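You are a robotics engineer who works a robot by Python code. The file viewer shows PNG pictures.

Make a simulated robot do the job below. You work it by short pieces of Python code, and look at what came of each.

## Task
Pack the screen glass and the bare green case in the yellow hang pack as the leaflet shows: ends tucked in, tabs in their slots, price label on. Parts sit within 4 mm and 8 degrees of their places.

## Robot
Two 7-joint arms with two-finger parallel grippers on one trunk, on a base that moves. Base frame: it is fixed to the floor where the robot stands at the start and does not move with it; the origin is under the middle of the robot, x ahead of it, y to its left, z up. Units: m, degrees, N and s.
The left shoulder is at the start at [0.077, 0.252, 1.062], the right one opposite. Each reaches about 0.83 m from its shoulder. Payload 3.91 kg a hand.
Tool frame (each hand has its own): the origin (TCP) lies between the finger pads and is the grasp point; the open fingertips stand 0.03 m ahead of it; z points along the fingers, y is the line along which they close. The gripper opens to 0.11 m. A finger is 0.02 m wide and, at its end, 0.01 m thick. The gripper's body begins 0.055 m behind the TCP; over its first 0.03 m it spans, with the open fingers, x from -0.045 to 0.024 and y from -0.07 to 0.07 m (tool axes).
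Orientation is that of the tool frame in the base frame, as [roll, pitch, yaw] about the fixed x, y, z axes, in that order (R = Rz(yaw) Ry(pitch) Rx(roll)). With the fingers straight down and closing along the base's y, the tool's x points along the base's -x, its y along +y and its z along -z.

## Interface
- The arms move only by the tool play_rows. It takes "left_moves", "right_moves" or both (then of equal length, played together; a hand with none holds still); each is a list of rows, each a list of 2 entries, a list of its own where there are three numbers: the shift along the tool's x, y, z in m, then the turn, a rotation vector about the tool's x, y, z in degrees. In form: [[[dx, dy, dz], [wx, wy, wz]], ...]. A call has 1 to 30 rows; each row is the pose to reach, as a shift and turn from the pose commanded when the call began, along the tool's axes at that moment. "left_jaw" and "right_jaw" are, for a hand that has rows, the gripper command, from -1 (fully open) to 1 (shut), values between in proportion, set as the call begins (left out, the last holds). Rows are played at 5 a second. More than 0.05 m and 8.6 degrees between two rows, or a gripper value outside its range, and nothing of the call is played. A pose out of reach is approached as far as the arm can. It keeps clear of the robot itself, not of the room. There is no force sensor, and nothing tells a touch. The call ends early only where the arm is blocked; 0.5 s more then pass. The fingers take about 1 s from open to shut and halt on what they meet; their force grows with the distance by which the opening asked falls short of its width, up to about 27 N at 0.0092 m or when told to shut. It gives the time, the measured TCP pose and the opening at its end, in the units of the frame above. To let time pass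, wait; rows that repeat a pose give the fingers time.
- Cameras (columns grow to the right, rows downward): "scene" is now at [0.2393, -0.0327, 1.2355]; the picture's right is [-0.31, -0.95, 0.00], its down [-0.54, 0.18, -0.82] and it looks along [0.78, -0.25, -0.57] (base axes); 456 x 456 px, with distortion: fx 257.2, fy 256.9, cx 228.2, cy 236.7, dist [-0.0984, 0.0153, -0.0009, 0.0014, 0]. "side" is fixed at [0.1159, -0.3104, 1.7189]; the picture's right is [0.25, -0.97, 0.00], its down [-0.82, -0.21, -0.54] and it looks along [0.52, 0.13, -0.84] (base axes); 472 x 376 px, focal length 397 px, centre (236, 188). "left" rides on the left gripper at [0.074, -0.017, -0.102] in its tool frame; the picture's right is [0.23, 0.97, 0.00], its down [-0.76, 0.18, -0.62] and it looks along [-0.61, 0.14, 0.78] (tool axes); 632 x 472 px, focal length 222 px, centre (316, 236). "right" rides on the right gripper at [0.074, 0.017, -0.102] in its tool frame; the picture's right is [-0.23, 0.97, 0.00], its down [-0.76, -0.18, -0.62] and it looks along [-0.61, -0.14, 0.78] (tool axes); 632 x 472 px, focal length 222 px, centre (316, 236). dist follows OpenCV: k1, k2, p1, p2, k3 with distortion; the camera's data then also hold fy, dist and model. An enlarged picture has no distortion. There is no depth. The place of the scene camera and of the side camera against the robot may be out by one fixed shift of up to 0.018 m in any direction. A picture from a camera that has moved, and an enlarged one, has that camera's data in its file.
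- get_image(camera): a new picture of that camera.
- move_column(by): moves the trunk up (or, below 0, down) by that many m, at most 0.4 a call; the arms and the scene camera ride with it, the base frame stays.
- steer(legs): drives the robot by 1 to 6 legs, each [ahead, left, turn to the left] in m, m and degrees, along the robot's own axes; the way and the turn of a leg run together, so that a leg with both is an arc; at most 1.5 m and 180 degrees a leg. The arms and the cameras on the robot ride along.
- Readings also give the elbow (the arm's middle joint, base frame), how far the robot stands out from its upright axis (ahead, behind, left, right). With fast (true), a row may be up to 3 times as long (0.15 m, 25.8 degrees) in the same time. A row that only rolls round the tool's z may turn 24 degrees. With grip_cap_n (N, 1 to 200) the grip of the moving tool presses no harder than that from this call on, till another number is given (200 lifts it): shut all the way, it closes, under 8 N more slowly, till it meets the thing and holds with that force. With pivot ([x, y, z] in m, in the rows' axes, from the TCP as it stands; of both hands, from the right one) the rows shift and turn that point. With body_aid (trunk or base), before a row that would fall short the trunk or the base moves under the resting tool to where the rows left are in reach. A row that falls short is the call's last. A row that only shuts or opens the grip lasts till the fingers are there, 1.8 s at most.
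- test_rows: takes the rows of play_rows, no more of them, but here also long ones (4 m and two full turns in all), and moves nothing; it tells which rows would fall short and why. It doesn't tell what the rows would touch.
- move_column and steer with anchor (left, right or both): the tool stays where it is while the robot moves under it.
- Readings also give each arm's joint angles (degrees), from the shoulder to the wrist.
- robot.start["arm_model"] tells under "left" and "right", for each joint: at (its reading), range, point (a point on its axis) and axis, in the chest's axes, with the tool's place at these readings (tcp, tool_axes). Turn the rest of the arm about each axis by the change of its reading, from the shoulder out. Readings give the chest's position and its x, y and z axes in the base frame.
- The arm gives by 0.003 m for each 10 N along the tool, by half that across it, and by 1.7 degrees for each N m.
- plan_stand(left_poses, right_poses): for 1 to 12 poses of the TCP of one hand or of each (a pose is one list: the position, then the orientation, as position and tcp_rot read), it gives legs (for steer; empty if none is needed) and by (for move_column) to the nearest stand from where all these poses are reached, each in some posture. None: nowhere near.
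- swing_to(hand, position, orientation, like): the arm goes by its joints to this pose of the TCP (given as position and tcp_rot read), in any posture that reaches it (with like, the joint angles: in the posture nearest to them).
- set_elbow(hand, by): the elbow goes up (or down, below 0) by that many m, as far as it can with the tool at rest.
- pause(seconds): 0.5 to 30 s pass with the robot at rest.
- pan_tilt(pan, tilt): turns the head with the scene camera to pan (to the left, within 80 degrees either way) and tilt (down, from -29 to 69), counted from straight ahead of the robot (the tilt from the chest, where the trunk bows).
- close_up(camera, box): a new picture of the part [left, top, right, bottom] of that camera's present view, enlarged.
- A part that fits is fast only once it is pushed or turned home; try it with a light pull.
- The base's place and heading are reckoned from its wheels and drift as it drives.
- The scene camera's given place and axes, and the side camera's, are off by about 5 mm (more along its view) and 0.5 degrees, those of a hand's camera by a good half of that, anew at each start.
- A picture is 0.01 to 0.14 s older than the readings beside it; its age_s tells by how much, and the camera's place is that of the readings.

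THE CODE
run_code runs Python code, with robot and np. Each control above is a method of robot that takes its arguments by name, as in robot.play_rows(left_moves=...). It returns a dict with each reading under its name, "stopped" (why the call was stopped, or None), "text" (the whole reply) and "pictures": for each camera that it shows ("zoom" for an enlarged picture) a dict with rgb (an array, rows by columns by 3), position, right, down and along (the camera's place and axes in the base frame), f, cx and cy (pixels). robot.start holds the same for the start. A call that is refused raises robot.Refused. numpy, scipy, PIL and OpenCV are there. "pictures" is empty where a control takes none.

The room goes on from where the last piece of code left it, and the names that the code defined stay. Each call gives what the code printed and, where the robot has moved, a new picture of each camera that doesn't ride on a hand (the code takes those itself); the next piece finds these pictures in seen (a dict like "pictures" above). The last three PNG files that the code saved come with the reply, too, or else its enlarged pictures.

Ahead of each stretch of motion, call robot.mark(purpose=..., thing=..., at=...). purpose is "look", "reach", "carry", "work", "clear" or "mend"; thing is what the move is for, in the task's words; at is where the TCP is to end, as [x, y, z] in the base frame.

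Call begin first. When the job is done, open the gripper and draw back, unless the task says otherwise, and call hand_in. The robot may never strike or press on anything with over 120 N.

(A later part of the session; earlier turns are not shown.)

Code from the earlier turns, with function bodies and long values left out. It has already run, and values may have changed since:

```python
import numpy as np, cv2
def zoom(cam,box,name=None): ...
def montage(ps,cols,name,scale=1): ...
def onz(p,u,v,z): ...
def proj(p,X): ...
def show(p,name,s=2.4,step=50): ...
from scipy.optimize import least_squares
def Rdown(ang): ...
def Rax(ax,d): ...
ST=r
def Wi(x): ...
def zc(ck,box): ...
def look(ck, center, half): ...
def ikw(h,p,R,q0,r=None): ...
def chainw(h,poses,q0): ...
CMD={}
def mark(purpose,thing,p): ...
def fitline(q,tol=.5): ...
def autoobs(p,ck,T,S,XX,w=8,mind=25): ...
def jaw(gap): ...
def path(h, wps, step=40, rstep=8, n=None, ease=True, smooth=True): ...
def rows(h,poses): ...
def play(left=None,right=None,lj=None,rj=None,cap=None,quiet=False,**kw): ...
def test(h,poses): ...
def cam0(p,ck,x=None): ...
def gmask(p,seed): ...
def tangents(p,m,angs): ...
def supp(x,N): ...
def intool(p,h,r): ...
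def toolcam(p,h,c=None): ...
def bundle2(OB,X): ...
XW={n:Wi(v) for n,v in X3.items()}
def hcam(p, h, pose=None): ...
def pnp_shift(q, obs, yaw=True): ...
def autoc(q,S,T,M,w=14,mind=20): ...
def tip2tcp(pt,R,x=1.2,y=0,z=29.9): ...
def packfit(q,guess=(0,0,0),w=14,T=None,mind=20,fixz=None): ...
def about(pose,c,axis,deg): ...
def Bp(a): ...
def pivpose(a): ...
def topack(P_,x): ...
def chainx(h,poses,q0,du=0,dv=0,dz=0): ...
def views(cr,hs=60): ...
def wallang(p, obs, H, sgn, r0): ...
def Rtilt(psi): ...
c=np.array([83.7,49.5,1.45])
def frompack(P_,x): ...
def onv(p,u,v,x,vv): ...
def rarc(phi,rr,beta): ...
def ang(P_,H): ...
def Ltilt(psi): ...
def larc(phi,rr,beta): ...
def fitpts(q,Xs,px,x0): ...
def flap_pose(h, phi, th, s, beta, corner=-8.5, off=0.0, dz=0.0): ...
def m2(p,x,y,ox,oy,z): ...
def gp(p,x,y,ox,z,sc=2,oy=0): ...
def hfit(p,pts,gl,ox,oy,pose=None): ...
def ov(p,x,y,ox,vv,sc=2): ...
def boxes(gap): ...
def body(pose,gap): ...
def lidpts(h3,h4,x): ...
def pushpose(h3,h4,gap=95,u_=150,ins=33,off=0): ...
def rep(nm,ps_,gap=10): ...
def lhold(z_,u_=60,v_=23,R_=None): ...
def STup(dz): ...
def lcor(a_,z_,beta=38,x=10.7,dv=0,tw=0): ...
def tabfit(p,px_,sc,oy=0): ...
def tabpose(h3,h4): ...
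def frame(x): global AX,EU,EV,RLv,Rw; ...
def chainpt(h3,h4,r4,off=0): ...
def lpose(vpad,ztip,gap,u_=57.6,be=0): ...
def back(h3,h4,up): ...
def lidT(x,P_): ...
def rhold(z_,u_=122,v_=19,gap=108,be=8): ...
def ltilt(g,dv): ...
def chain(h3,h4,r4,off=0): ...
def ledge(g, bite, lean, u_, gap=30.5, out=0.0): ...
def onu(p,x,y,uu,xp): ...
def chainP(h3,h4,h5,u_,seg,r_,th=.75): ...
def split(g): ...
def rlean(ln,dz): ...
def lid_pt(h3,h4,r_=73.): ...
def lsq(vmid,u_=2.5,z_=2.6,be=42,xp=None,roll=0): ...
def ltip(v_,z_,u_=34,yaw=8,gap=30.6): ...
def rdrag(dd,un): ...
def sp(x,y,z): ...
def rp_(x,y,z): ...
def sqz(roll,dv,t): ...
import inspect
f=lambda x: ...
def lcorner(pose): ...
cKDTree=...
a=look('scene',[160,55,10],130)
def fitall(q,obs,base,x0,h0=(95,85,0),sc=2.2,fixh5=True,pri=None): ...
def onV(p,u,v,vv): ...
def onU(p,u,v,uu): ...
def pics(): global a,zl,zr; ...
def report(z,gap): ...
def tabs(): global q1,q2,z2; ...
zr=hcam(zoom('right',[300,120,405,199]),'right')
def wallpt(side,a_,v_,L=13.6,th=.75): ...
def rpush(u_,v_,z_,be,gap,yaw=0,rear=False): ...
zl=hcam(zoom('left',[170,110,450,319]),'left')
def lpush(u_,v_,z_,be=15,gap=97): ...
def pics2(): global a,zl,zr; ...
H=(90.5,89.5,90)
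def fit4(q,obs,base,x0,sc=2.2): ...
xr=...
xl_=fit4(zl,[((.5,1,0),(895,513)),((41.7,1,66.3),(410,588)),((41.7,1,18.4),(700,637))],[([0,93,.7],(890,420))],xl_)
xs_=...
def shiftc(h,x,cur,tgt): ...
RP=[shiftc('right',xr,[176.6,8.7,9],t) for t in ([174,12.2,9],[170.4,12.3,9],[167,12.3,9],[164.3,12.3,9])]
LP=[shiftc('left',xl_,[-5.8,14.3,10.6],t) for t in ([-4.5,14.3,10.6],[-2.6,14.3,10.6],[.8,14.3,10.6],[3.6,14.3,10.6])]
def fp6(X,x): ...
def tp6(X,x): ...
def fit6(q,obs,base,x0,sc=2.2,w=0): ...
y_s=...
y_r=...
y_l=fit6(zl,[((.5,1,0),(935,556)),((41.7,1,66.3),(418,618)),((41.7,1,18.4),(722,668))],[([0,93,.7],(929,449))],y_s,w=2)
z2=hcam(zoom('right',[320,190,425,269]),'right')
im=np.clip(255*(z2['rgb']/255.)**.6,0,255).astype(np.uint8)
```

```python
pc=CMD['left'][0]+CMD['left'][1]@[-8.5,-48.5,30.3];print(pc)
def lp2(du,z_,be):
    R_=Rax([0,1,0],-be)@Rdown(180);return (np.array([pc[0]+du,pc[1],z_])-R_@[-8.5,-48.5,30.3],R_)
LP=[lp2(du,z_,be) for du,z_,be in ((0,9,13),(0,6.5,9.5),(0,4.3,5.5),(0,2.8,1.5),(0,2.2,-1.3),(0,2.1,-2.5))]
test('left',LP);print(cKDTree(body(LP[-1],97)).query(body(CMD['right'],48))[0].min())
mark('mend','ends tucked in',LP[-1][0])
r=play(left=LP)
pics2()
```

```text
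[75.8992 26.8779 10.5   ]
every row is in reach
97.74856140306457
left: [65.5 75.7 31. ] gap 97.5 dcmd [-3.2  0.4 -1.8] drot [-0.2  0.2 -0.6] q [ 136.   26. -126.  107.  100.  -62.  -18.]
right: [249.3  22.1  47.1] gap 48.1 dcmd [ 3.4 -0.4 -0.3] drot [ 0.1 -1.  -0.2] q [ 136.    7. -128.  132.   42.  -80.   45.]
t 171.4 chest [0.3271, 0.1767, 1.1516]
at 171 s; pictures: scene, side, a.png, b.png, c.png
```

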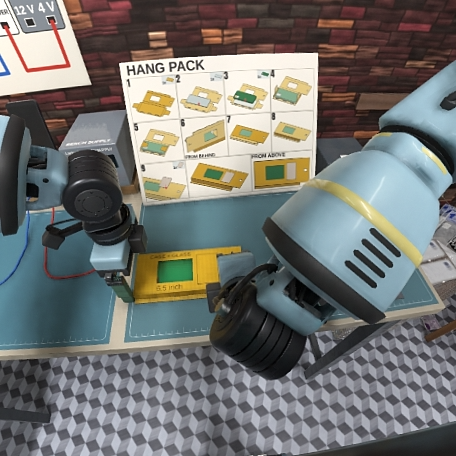

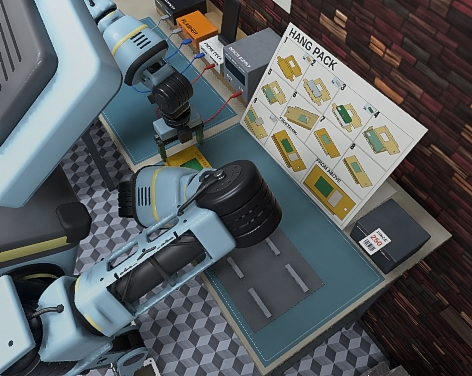

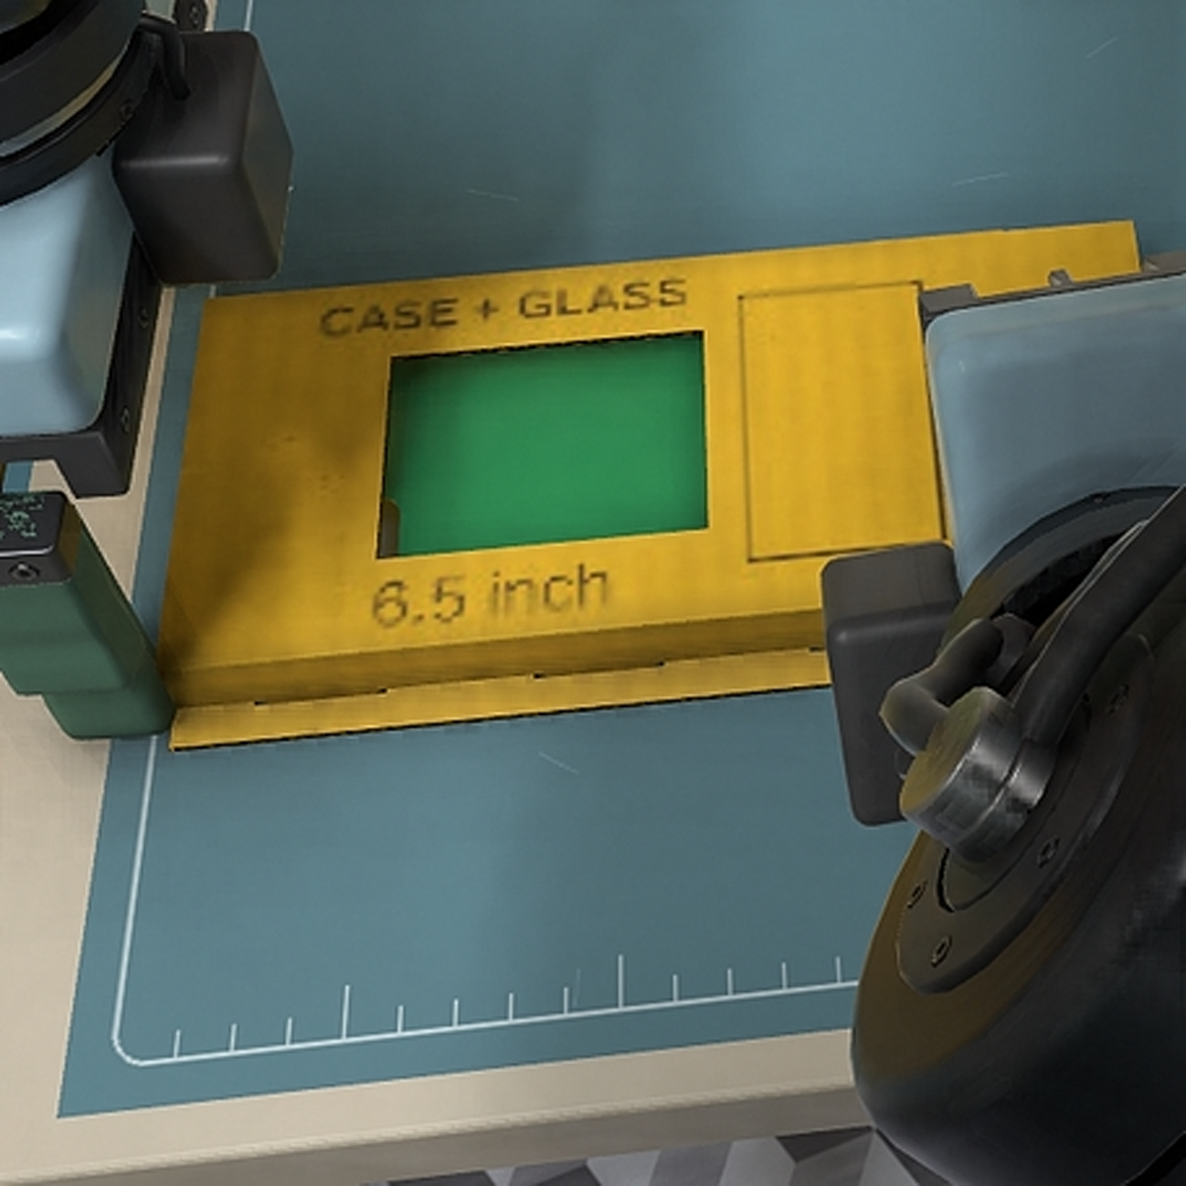

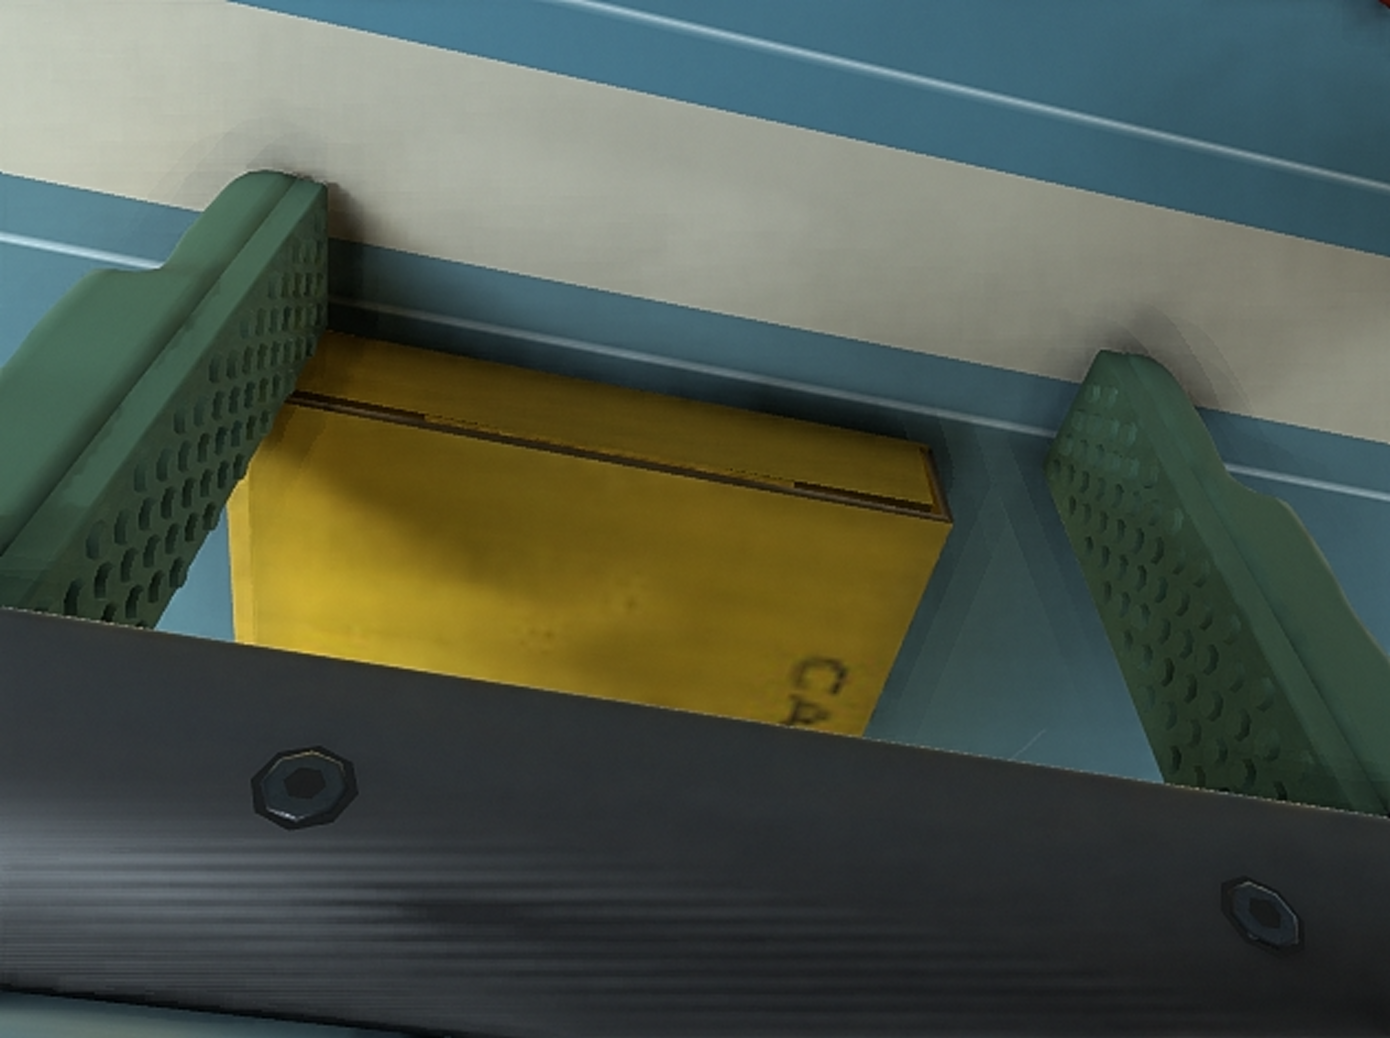

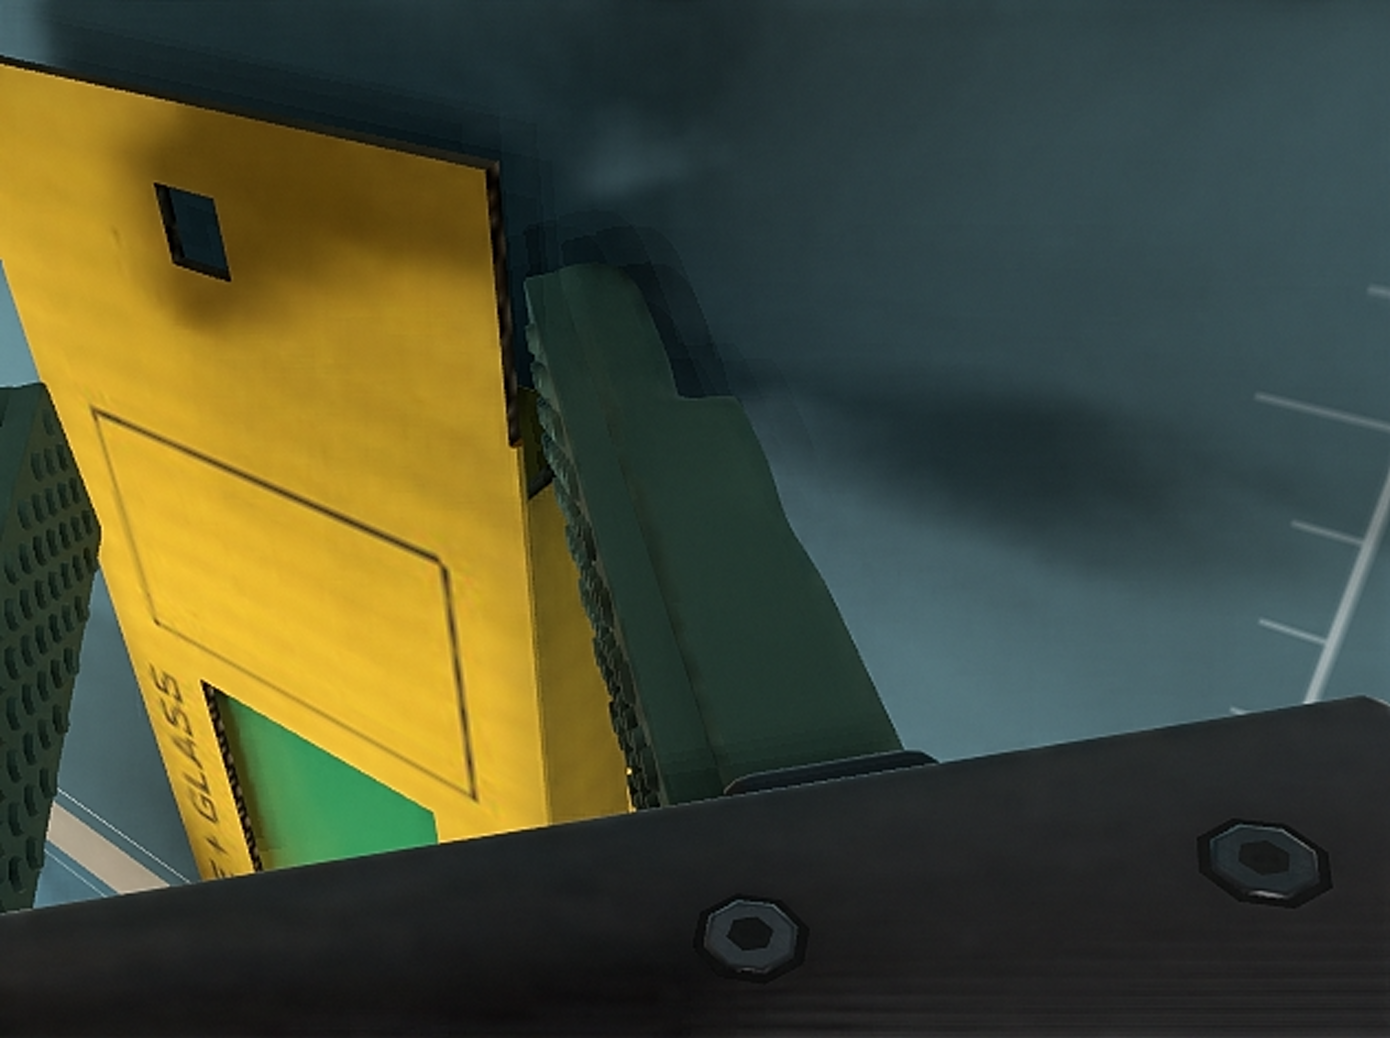

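```python
d1=look('side',[565,280,75],50);l1=zc('scene',[245,140,325,220])
show(d1,'a.png',2.6);show(l1,'b.png',2.4)
for px in ([546.7,249,75],[583.3,249,75],[583.3,310,75],[546.7,310,75]): print(proj(d1,px)*2.6)
print(Wi(ST['chest position']),ST['trunk travel left (down, up)'])
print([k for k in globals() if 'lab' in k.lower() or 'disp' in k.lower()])
```

```text
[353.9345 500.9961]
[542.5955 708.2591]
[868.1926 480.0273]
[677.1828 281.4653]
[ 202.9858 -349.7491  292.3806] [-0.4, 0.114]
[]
at 171 s; pictures: a.png, b.png
```

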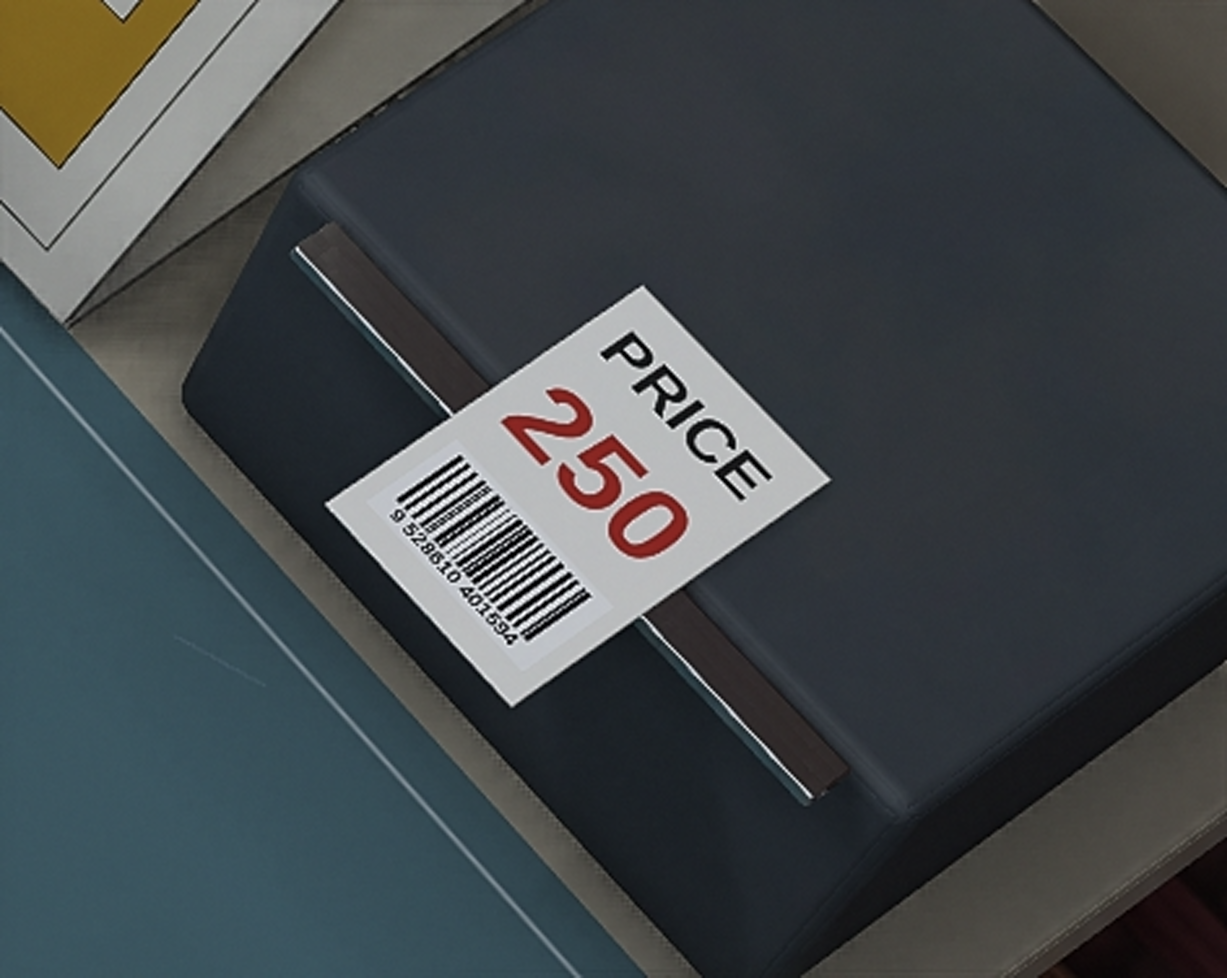

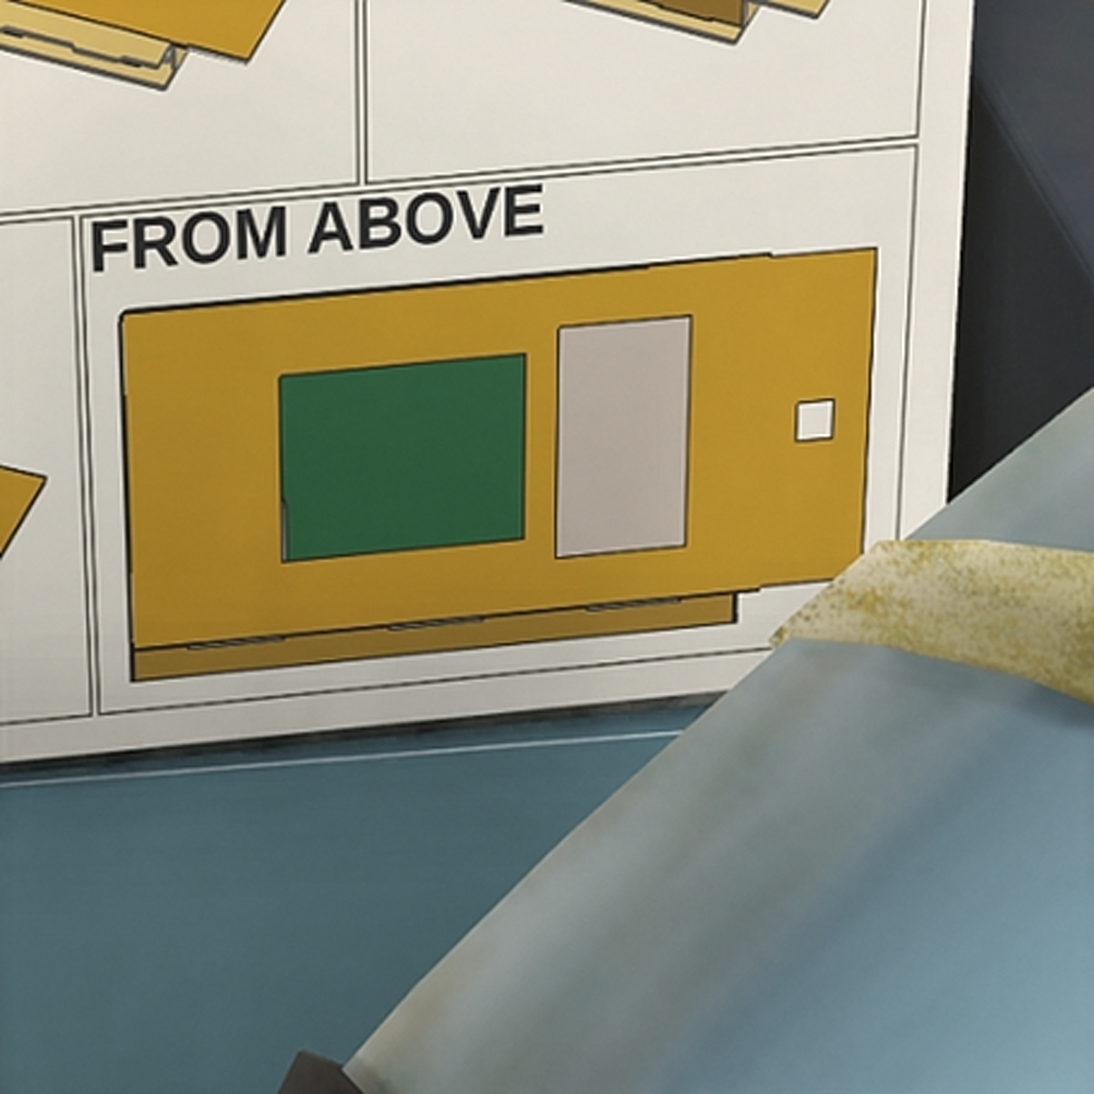

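```python
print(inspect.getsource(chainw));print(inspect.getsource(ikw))
cs=[onz(d1,x/2.6,y/2.6,75) for x,y in ((325,504),(512,707),(831,480),(643,286))];print(np.round(cs,1))
print([onz(d1,x/2.6,y/2.6,73).round(1) for x,y in ((292,254),(811,802))])
q0=np.array(ST['right_joint angles'],float)
for ang in (90,-90):
    P0,R0=CMD['right']
    wps=[(P0+[10,-16,8],R0),(P0+[40,-5,70],Rax([1,0,0],32)@Rdown(ang*.15)),([450,130,170],Rax([1,0,0],8)@Rdown(ang*.7)),([562,255,150],Rdown(ang)),([562,255,103],Rdown(ang))]
    ps=path('right',wps,step=45,rstep=8)
    back=[(np.array([562,255,150.])*(1-t)+t*np.array([208,42,90.]),Rdown(ang)) for t in np.linspace(0,1,10)]+[(np.array([208,42,48.]),Rdown(ang))]
    print(ang,len(ps));o=chainw('right',ps+back,q0)
    try: print(np.round(np.array(o)[::3]))
    except Exception as e: print(o)
    test('right',ps+back[-1:])
```

```text
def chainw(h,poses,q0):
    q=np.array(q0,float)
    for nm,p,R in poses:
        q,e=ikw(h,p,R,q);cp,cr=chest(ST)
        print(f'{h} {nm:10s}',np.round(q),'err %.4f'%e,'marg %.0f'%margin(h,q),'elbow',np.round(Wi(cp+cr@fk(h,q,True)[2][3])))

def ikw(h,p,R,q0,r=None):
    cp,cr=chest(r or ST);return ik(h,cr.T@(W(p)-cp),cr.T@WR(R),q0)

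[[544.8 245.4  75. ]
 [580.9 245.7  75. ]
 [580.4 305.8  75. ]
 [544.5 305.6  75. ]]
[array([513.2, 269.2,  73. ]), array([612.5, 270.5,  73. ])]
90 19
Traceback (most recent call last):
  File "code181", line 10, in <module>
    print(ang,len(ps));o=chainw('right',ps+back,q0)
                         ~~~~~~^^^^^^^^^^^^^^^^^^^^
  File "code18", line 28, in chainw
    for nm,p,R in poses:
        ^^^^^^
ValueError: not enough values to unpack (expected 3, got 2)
at 171 s; pictures: none, as the robot has not moved
```

```python
for ang in (90,-90):
    P0,R0=CMD['right']
    wps=[(P0+[10,-16,8],R0),(P0+[40,-5,70],Rax([1,0,0],32)@Rdown(ang*.15)),([450,130,170],Rax([1,0,0],8)@Rdown(ang*.7)),([562,255,150],Rdown(ang)),([562,255,103],Rdown(ang))]
    ps=path('right',wps,step=45,rstep=8)
    back=[(np.array([562,255,150.])*(1-t)+t*np.array([208,42,90.]),Rdown(ang)) for t in np.linspace(0,1,5)]+[(np.array([208,42,48.]),Rdown(ang))]
    print(ang,len(ps));chainw('right',[(str(i),p,R) for i,(p,R) in enumerate(ps[::3]+ps[-1:]+back)],q0)
    test('right',ps+back[-1:])
```

```text
90 19
right 0          [ 121.   17. -115.  136.   37.  -94.   32.] err 0.0000 marg 8 elbow [527.  -6. 299.]
right 1          [ 129.   29. -102.  135.   64.  -87.    2.] err 0.0000 marg 9 elbow [592. -33. 344.]
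right 2          [127.  42. -94. 130.  76. -84. -35.] err 0.0000 marg 14 elbow [656. -70. 333.]
right 3          [128.  48. -92. 117.  88. -86. -73.] err 0.0000 marg 27 elbow [684. -94. 331.]
right 4          [ 128.   48.  -94.   97.   94.  -89. -109.] err 0.0000 marg 26 elbow [684. -94. 332.]
right 5          [ 124.   38.  -94.   59.   95.  -93. -155.] err 0.0000 marg 17 elbow [637. -54. 321.]
right 6          [ 118.   36.  -93.   54.   92.  -90. -162.] err 0.0000 marg 10 elbow [628. -46. 293.]
right 7          [ 118.   36.  -93.   54.   92.  -90. -162.] err 0.0000 marg 10 elbow [628. -46. 292.]
right 8          [ 123.   36.  -94.   53.   94.  -94. -163.] err 0.0000 marg 9 elbow [625. -46. 317.]
right 9          [ 124.   39.  -95.   78.   96.  -91. -141.] err 0.0000 marg 24 elbow [642. -57. 318.]
right 10         [ 124.   36.  -96.   92.   96.  -88. -124.] err 0.0000 marg 27 elbow [624. -46. 318.]
right 11         [ 123.   27.  -97.  100.   95.  -85. -107.] err 0.0000 marg 30 elbow [580. -24. 317.]
right 12         [122.  15. -97. 102.  94. -83. -93.] err 0.0000 marg 32 elbow [511.  -4. 314.]
right 13         [117.  15. -99. 102.  89. -82. -93.] err 0.0000 marg 33 elbow [510.  -2. 284.]
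every row is in reach
-90 19
right 0          [ 121.   17. -115.  136.   37.  -94.   32.] err 0.0000 marg 8 elbow [527.  -6. 299.]
right 1          [ 129.   27. -103.  135.   61.  -88.   34.] err 0.0000 marg 9 elbow [579. -28. 344.]
right 2          [130.  37. -98. 130.  75. -87.  35.] err 0.0000 marg 14 elbow [630. -55. 349.]
right 3          [130.  46. -95. 118.  86. -88.  31.] err 0.0000 marg 26 elbow [672. -84. 341.]
right 4          [129.  48. -94.  99.  94. -89.  27.] err 0.0000 marg 26 elbow [684. -94. 334.]
right 5          [126.  38. -96.  60.  96. -92.  16.] err 0.0000 marg 23 elbow [638. -55. 326.]
right 6          [119.  36. -94.  54.  94. -89.  18.] err 0.0000 marg 26 elbow [628. -46. 296.]
right 7          [119.  36. -94.  54.  93. -89.  18.] err 0.0000 marg 26 elbow [628. -46. 295.]
right 8          [124.  36. -96.  53.  96. -93.  17.] err 0.0000 marg 22 elbow [625. -47. 321.]
right 9          [125.  39. -97.  78.  97. -90.  38.] err 0.0000 marg 25 elbow [641. -57. 322.]
right 10         [124.  35. -97.  92.  96. -87.  56.] err 0.0000 marg 28 elbow [624. -46. 320.]
right 11         [123.  27. -97. 100.  96. -85.  73.] err 0.0000 marg 30 elbow [580. -24. 318.]
right 12         [122.  15. -97. 102.  95. -83.  87.] err 0.0000 marg 32 elbow [511.  -4. 315.]
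right 13         [117.  15. -99. 102.  89. -82.  87.] err 0.0000 marg 33 elbow [510.  -2. 284.]
every row is in reach
at 171 s; pictures: scene, side
```

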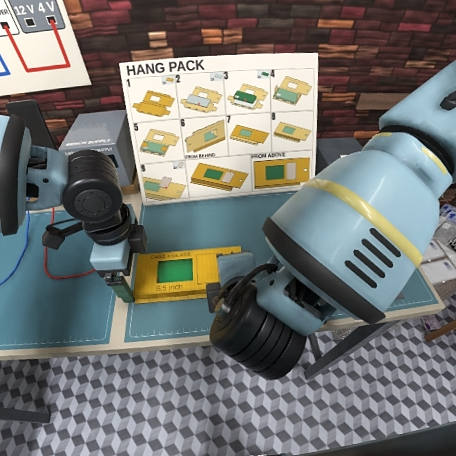

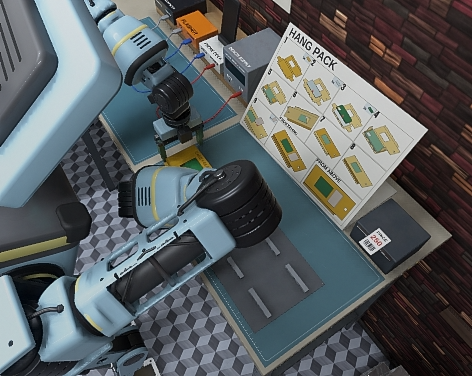

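```python
P0,R0=CMD['right'];PL,RL_=CMD['left']
mark('clear','ends tucked in',P0+[12,-14,3])
RP=[(P0+d,R0) for d in ([2.5,0,0],[6,-1,0],[10,-7,1],[13,-16,5])]
LP=[(PL+d,RL_) for d in ([-2.5,0,.5],[-6,0,1.5],[-12,0,8],[-19,0,22])]
sv=dict(CMD);CMD['right']=RP[-1];CMD['left']=LP[-1]
RP2=path('right',[(P0+[40,-14,60],Rax([1,0,0],34)@Rdown(-12)),([450,125,170],Rax([1,0,0],9)@Rdown(-62)),([562,248,152],Rdown(-90))],step=45,rstep=8)
LP2=path('left',[([32,72,85],Rax([0,1,0],-5)@Rdown(180)),([20,70,110],Rax([0,1,0],-12)@Rdown(180))],step=20,n=6)
CMD.update(sv)
print(len(RP2))
for p in RP2[:4]:
    B=topack(body(p,48),xr);m=(B[:,0]>0)&(B[:,0]<205)&(B[:,1]>4)&(B[:,1]<95);print(topack(p[0]+p[1]@[-8.5,24,30.3],xr),B[m,2].min().round(1) if m.any() else None)
mark('reach','price label',RP2[-1][0])
r=play(left=LP+LP2,right=RP+RP2)
h1=hcam(zoom('right',[200,120,440,299]),'right');show(h1,'b.png',2.2)
a=look('scene',[170,55,10],125);show(a,'a.png',2.6)
```

```text
15
[181.1  -4.5  28.8] 60.9
[189.7  -5.8  53.4] 82.6
[200.7  -6.4  71.7] None
[215.   -2.   85.5] 187.7
left: [ 17.4  70.9 110.8] gap 97.5 dcmd [-2.6  0.9  0.8] drot [-0.1  0.2  0. ] q [ 143.   45. -121.  113.  110.  -63.  -31.]
right: [563.4 247.3 152.5] gap 48.2 dcmd [ 1.4 -0.7  0.5] drot [-0.3  0.3  0. ] q [ 135.   35. -118.   56.  112.  -85.   16.]
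t 175.6 chest [0.3286, 0.1758, 1.1477]
at 176 s; pictures: scene, side, b.png, a.png
```

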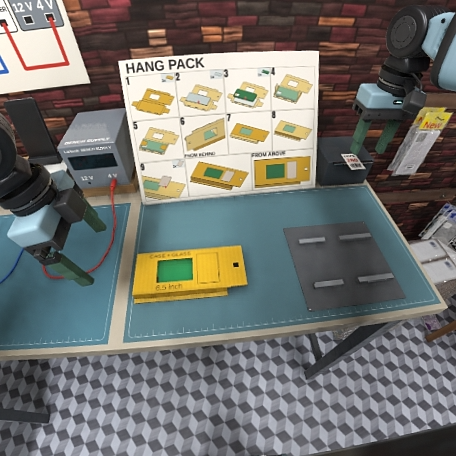

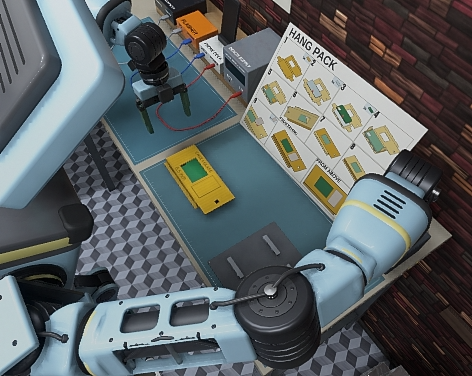

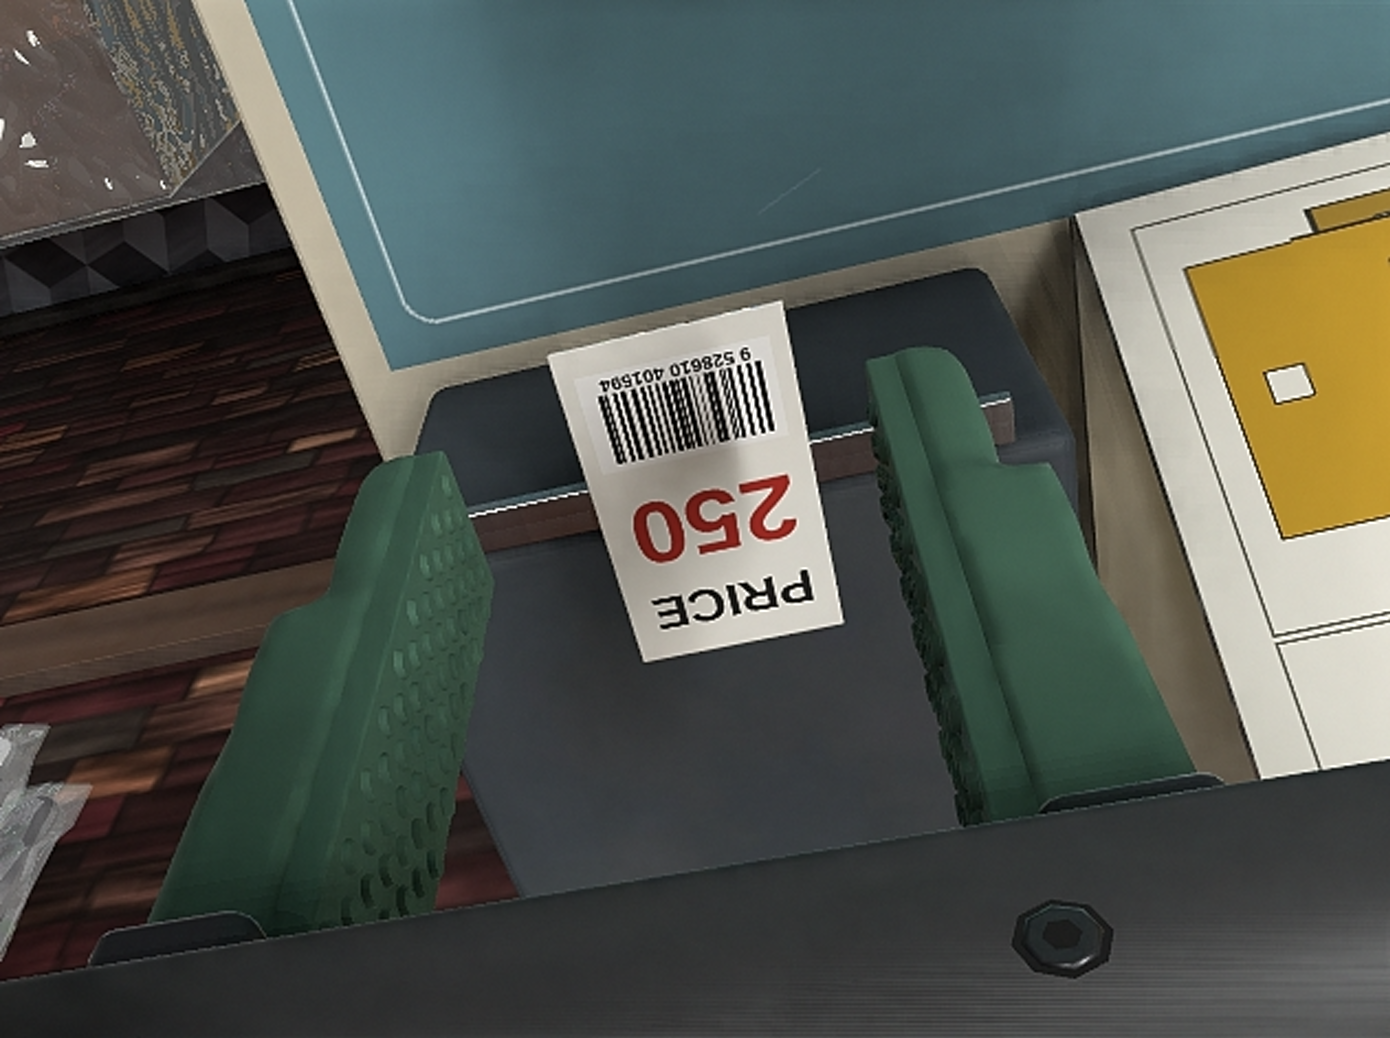

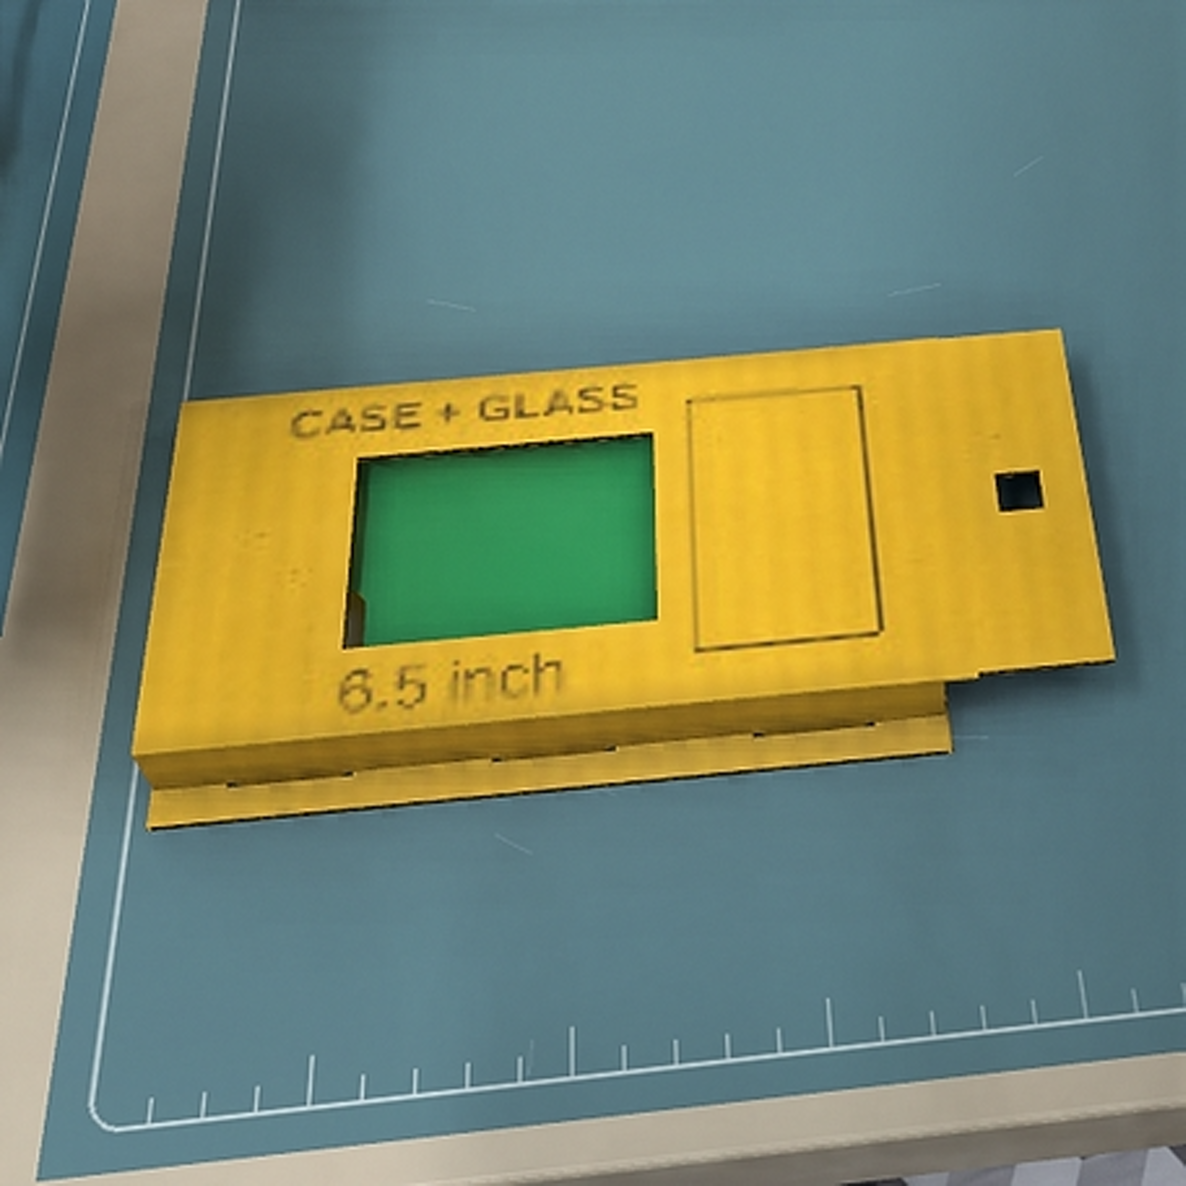

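```python
def quad(q,guess,thr=None,dbg=None):
    # refine four corners of the pale label from its edges
    g=q['rgb'].astype(float)[...,2];g=cv2.GaussianBlur(g,(0,0),.8)
    from scipy.ndimage import map_coordinates
    G=np.array(guess,float);L=[]
    for i in range(4):
        A,B=G[i],G[(i+1)%4];d=(B-A)/np.linalg.norm(B-A);n=np.array([-d[1],d[0]])
        if n@((A+B)/2-G.mean(0))<0:n=-n
        pts=[]
        for t in np.linspace(.08,.92,30):
            s_=np.arange(-4,4.01,.1);P_=A+(B-A)*t+s_[:,None]*n
            v_=map_coordinates(g,[P_[:,1],P_[:,0]],order=1);k=np.argmin(np.gradient(cv2.GaussianBlur(v_[None],(0,0),4)[0]));pts.append(P_[k])
        vx,vy,x0,y0=cv2.fitLine(np.float32(pts),cv2.DIST_HUBER,.3,.01,.01).ravel();L.append(np.cross([x0,y0,1],[x0+vx,y0+vy,1]))
    o=[np.cross(L[i-1],L[i]) for i in range(4)];return np.array([k[:2]/k[2] for k in o])
c1=quad(h1,np.array([(781,300),(547,354),(643,661),(843,623)])/2.2);print(c1*2.2)
cd=quad(d1,np.array([(325,504),(512,707),(831,480),(643,286)])/2.6)
for z_ in (70,75,80):
    X=np.array([onz(h1,*p,z_) for p in c1]);Y=np.array([onz(d1,*p,z_) for p in cd])
    print(z_,X.mean(0).round(1),[np.linalg.norm(X[i]-X[i-1]).round(2) for i in range(4)],Y.mean(0).round(1),[np.linalg.norm(Y[i]-Y[i-1]).round(2) for i in range(4)])
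s1=look('scene',[563,275,75],50);show(s1,'a.png',2.4)
print(topack(onz(a,697/2.6,650/2.6,18.2),xs_),topack(onz(a,882/2.6,633/2.6,18.2),xs_),topack(onz(a,860/2.6,385/2.6,18.2),xs_),topack(onz(a,688/2.6,400/2.6,18.2),xs_))
```

```text
[[780.8833 299.0566]
 [544.7903 354.0793]
 [643.0461 661.36  ]
 [842.8819 622.4341]]
70 [563.8 281.   70. ] [np.float64(61.95), np.float64(37.14), np.float64(61.96), np.float64(37.09)] [561.5 278.5  70. ] [np.float64(60.69), np.float64(36.37), np.float64(60.56), np.float64(36.24)]
75 [563.2 278.1  75. ] [np.float64(60.29), np.float64(36.15), np.float64(60.3), np.float64(36.1)] [562.4 275.6  75. ] [np.float64(60.3), np.float64(36.14), np.float64(60.17), np.float64(36.01)]
80 [562.7 275.1  80. ] [np.float64(58.63), np.float64(35.15), np.float64(58.64), np.float64(35.1)] [563.3 272.7  80. ] [np.float64(59.91), np.float64(35.9), np.float64(59.78), np.float64(35.78)]
[116.4  19.7  18.8] [155.2  19.2  18.8] [156.1  83.1  18.8] [116.8  83.4  18.8]
at 176 s; pictures: a.png
```

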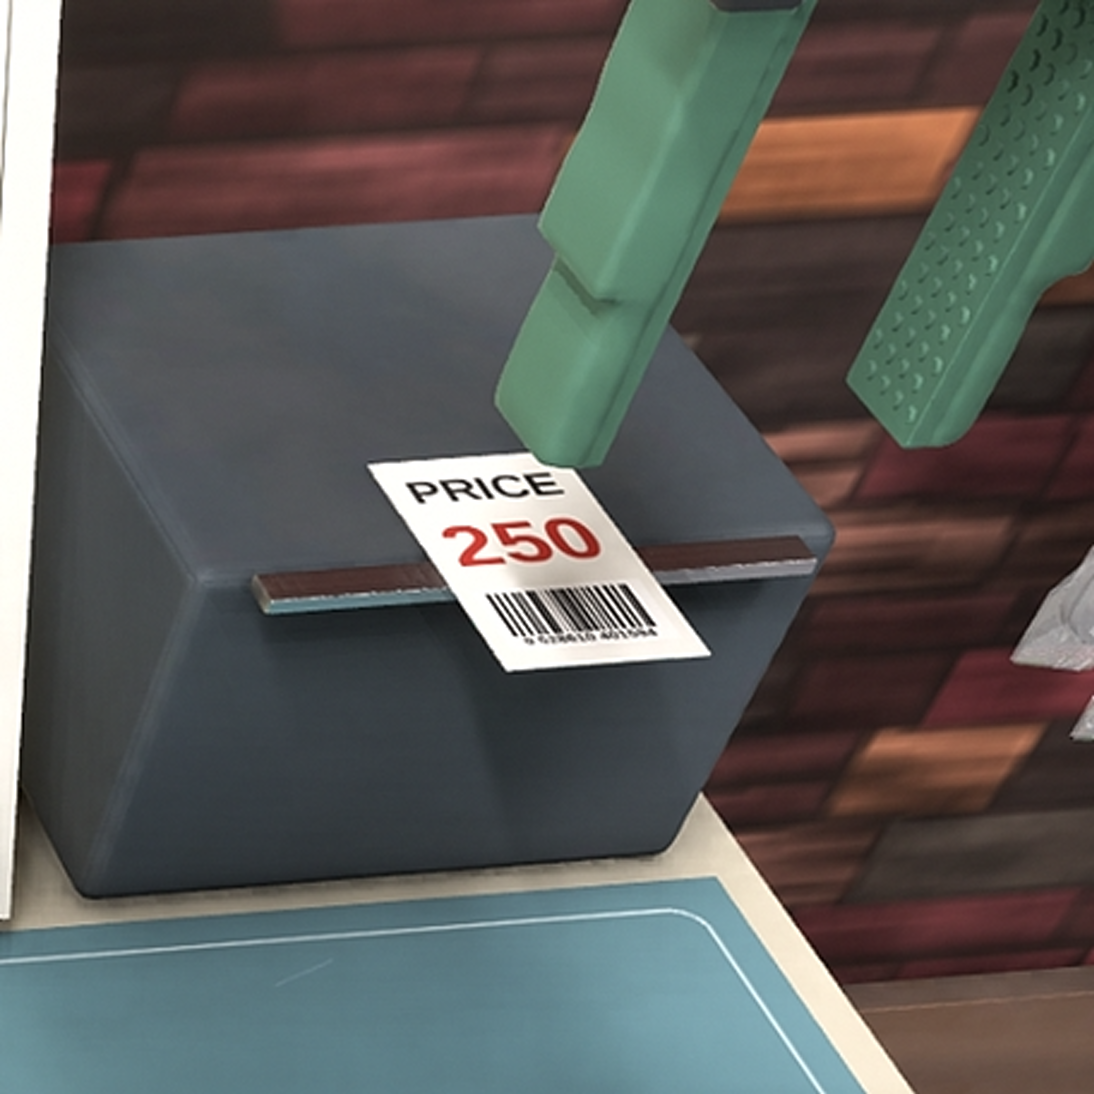

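```python
X=np.array([onz(h1,*p,75.5) for p in c1]);print(X.round(1))
yaw=np.degrees(np.arctan2(*( (X[1]-X[0]+X[2]-X[3])[[1,0]] )));yaw2=np.degrees(np.arctan2(*((X[3]-X[0]+X[2]-X[1])[[1,0]])))-90;print(yaw,yaw2)
lip=[onz(h1,x/2.2,y/2.2,74.5) for x,y in ((585,492),(809,442))];print(np.round(lip,1))
ly=(yaw+2*yaw2)/3;Rg=Rdown(-90+ly)
F=(X[0]+X[1])/2;vl=np.mean(lip,0)[1]
G=np.array([F[0],min(F[1]+10.2,vl-3-9),75.5-2.5+30.3]);print(G)
ps=path('right',[(G+[0,-1,14],Rg),(G,Rg)],step=18)
mark('reach','price label',G)
r=play(right=ps)
h2=hcam(zoom('right',[200,150,440,329]),'right');show(h2,'b.png',2.2)
s1=look('scene',[563,275,75],50);show(s1,'a.png',2.4)
```

```text
[[545.3 247.5  75.5]
 [581.4 247.9  75.5]
 [581.  308.   75.5]
 [545.  307.6  75.5]]
0.6221461495356214 0.3080819863884443
[[582.  272.8  74.5]
 [545.1 272.1  74.5]]
[563.3485 257.9127 103.3   ]
left: [ 17.4  70.9 110.7] gap 97.5 dcmd [-2.6  0.9  0.7] drot [-0.1  0.2  0. ] q [ 143.   45. -121.  113.  110.  -63.  -31.]
right: [564.4 256.9 102. ] gap 48.2 dcmd [ 1.  -1.1 -1.3] drot [0.2 0.1 0.1] q [ 129.   34. -116.   54.  110.  -81.   15.]
t 176.8 chest [0.3286, 0.1758, 1.1477]
at 177 s; pictures: scene, side, b.png, a.png
```

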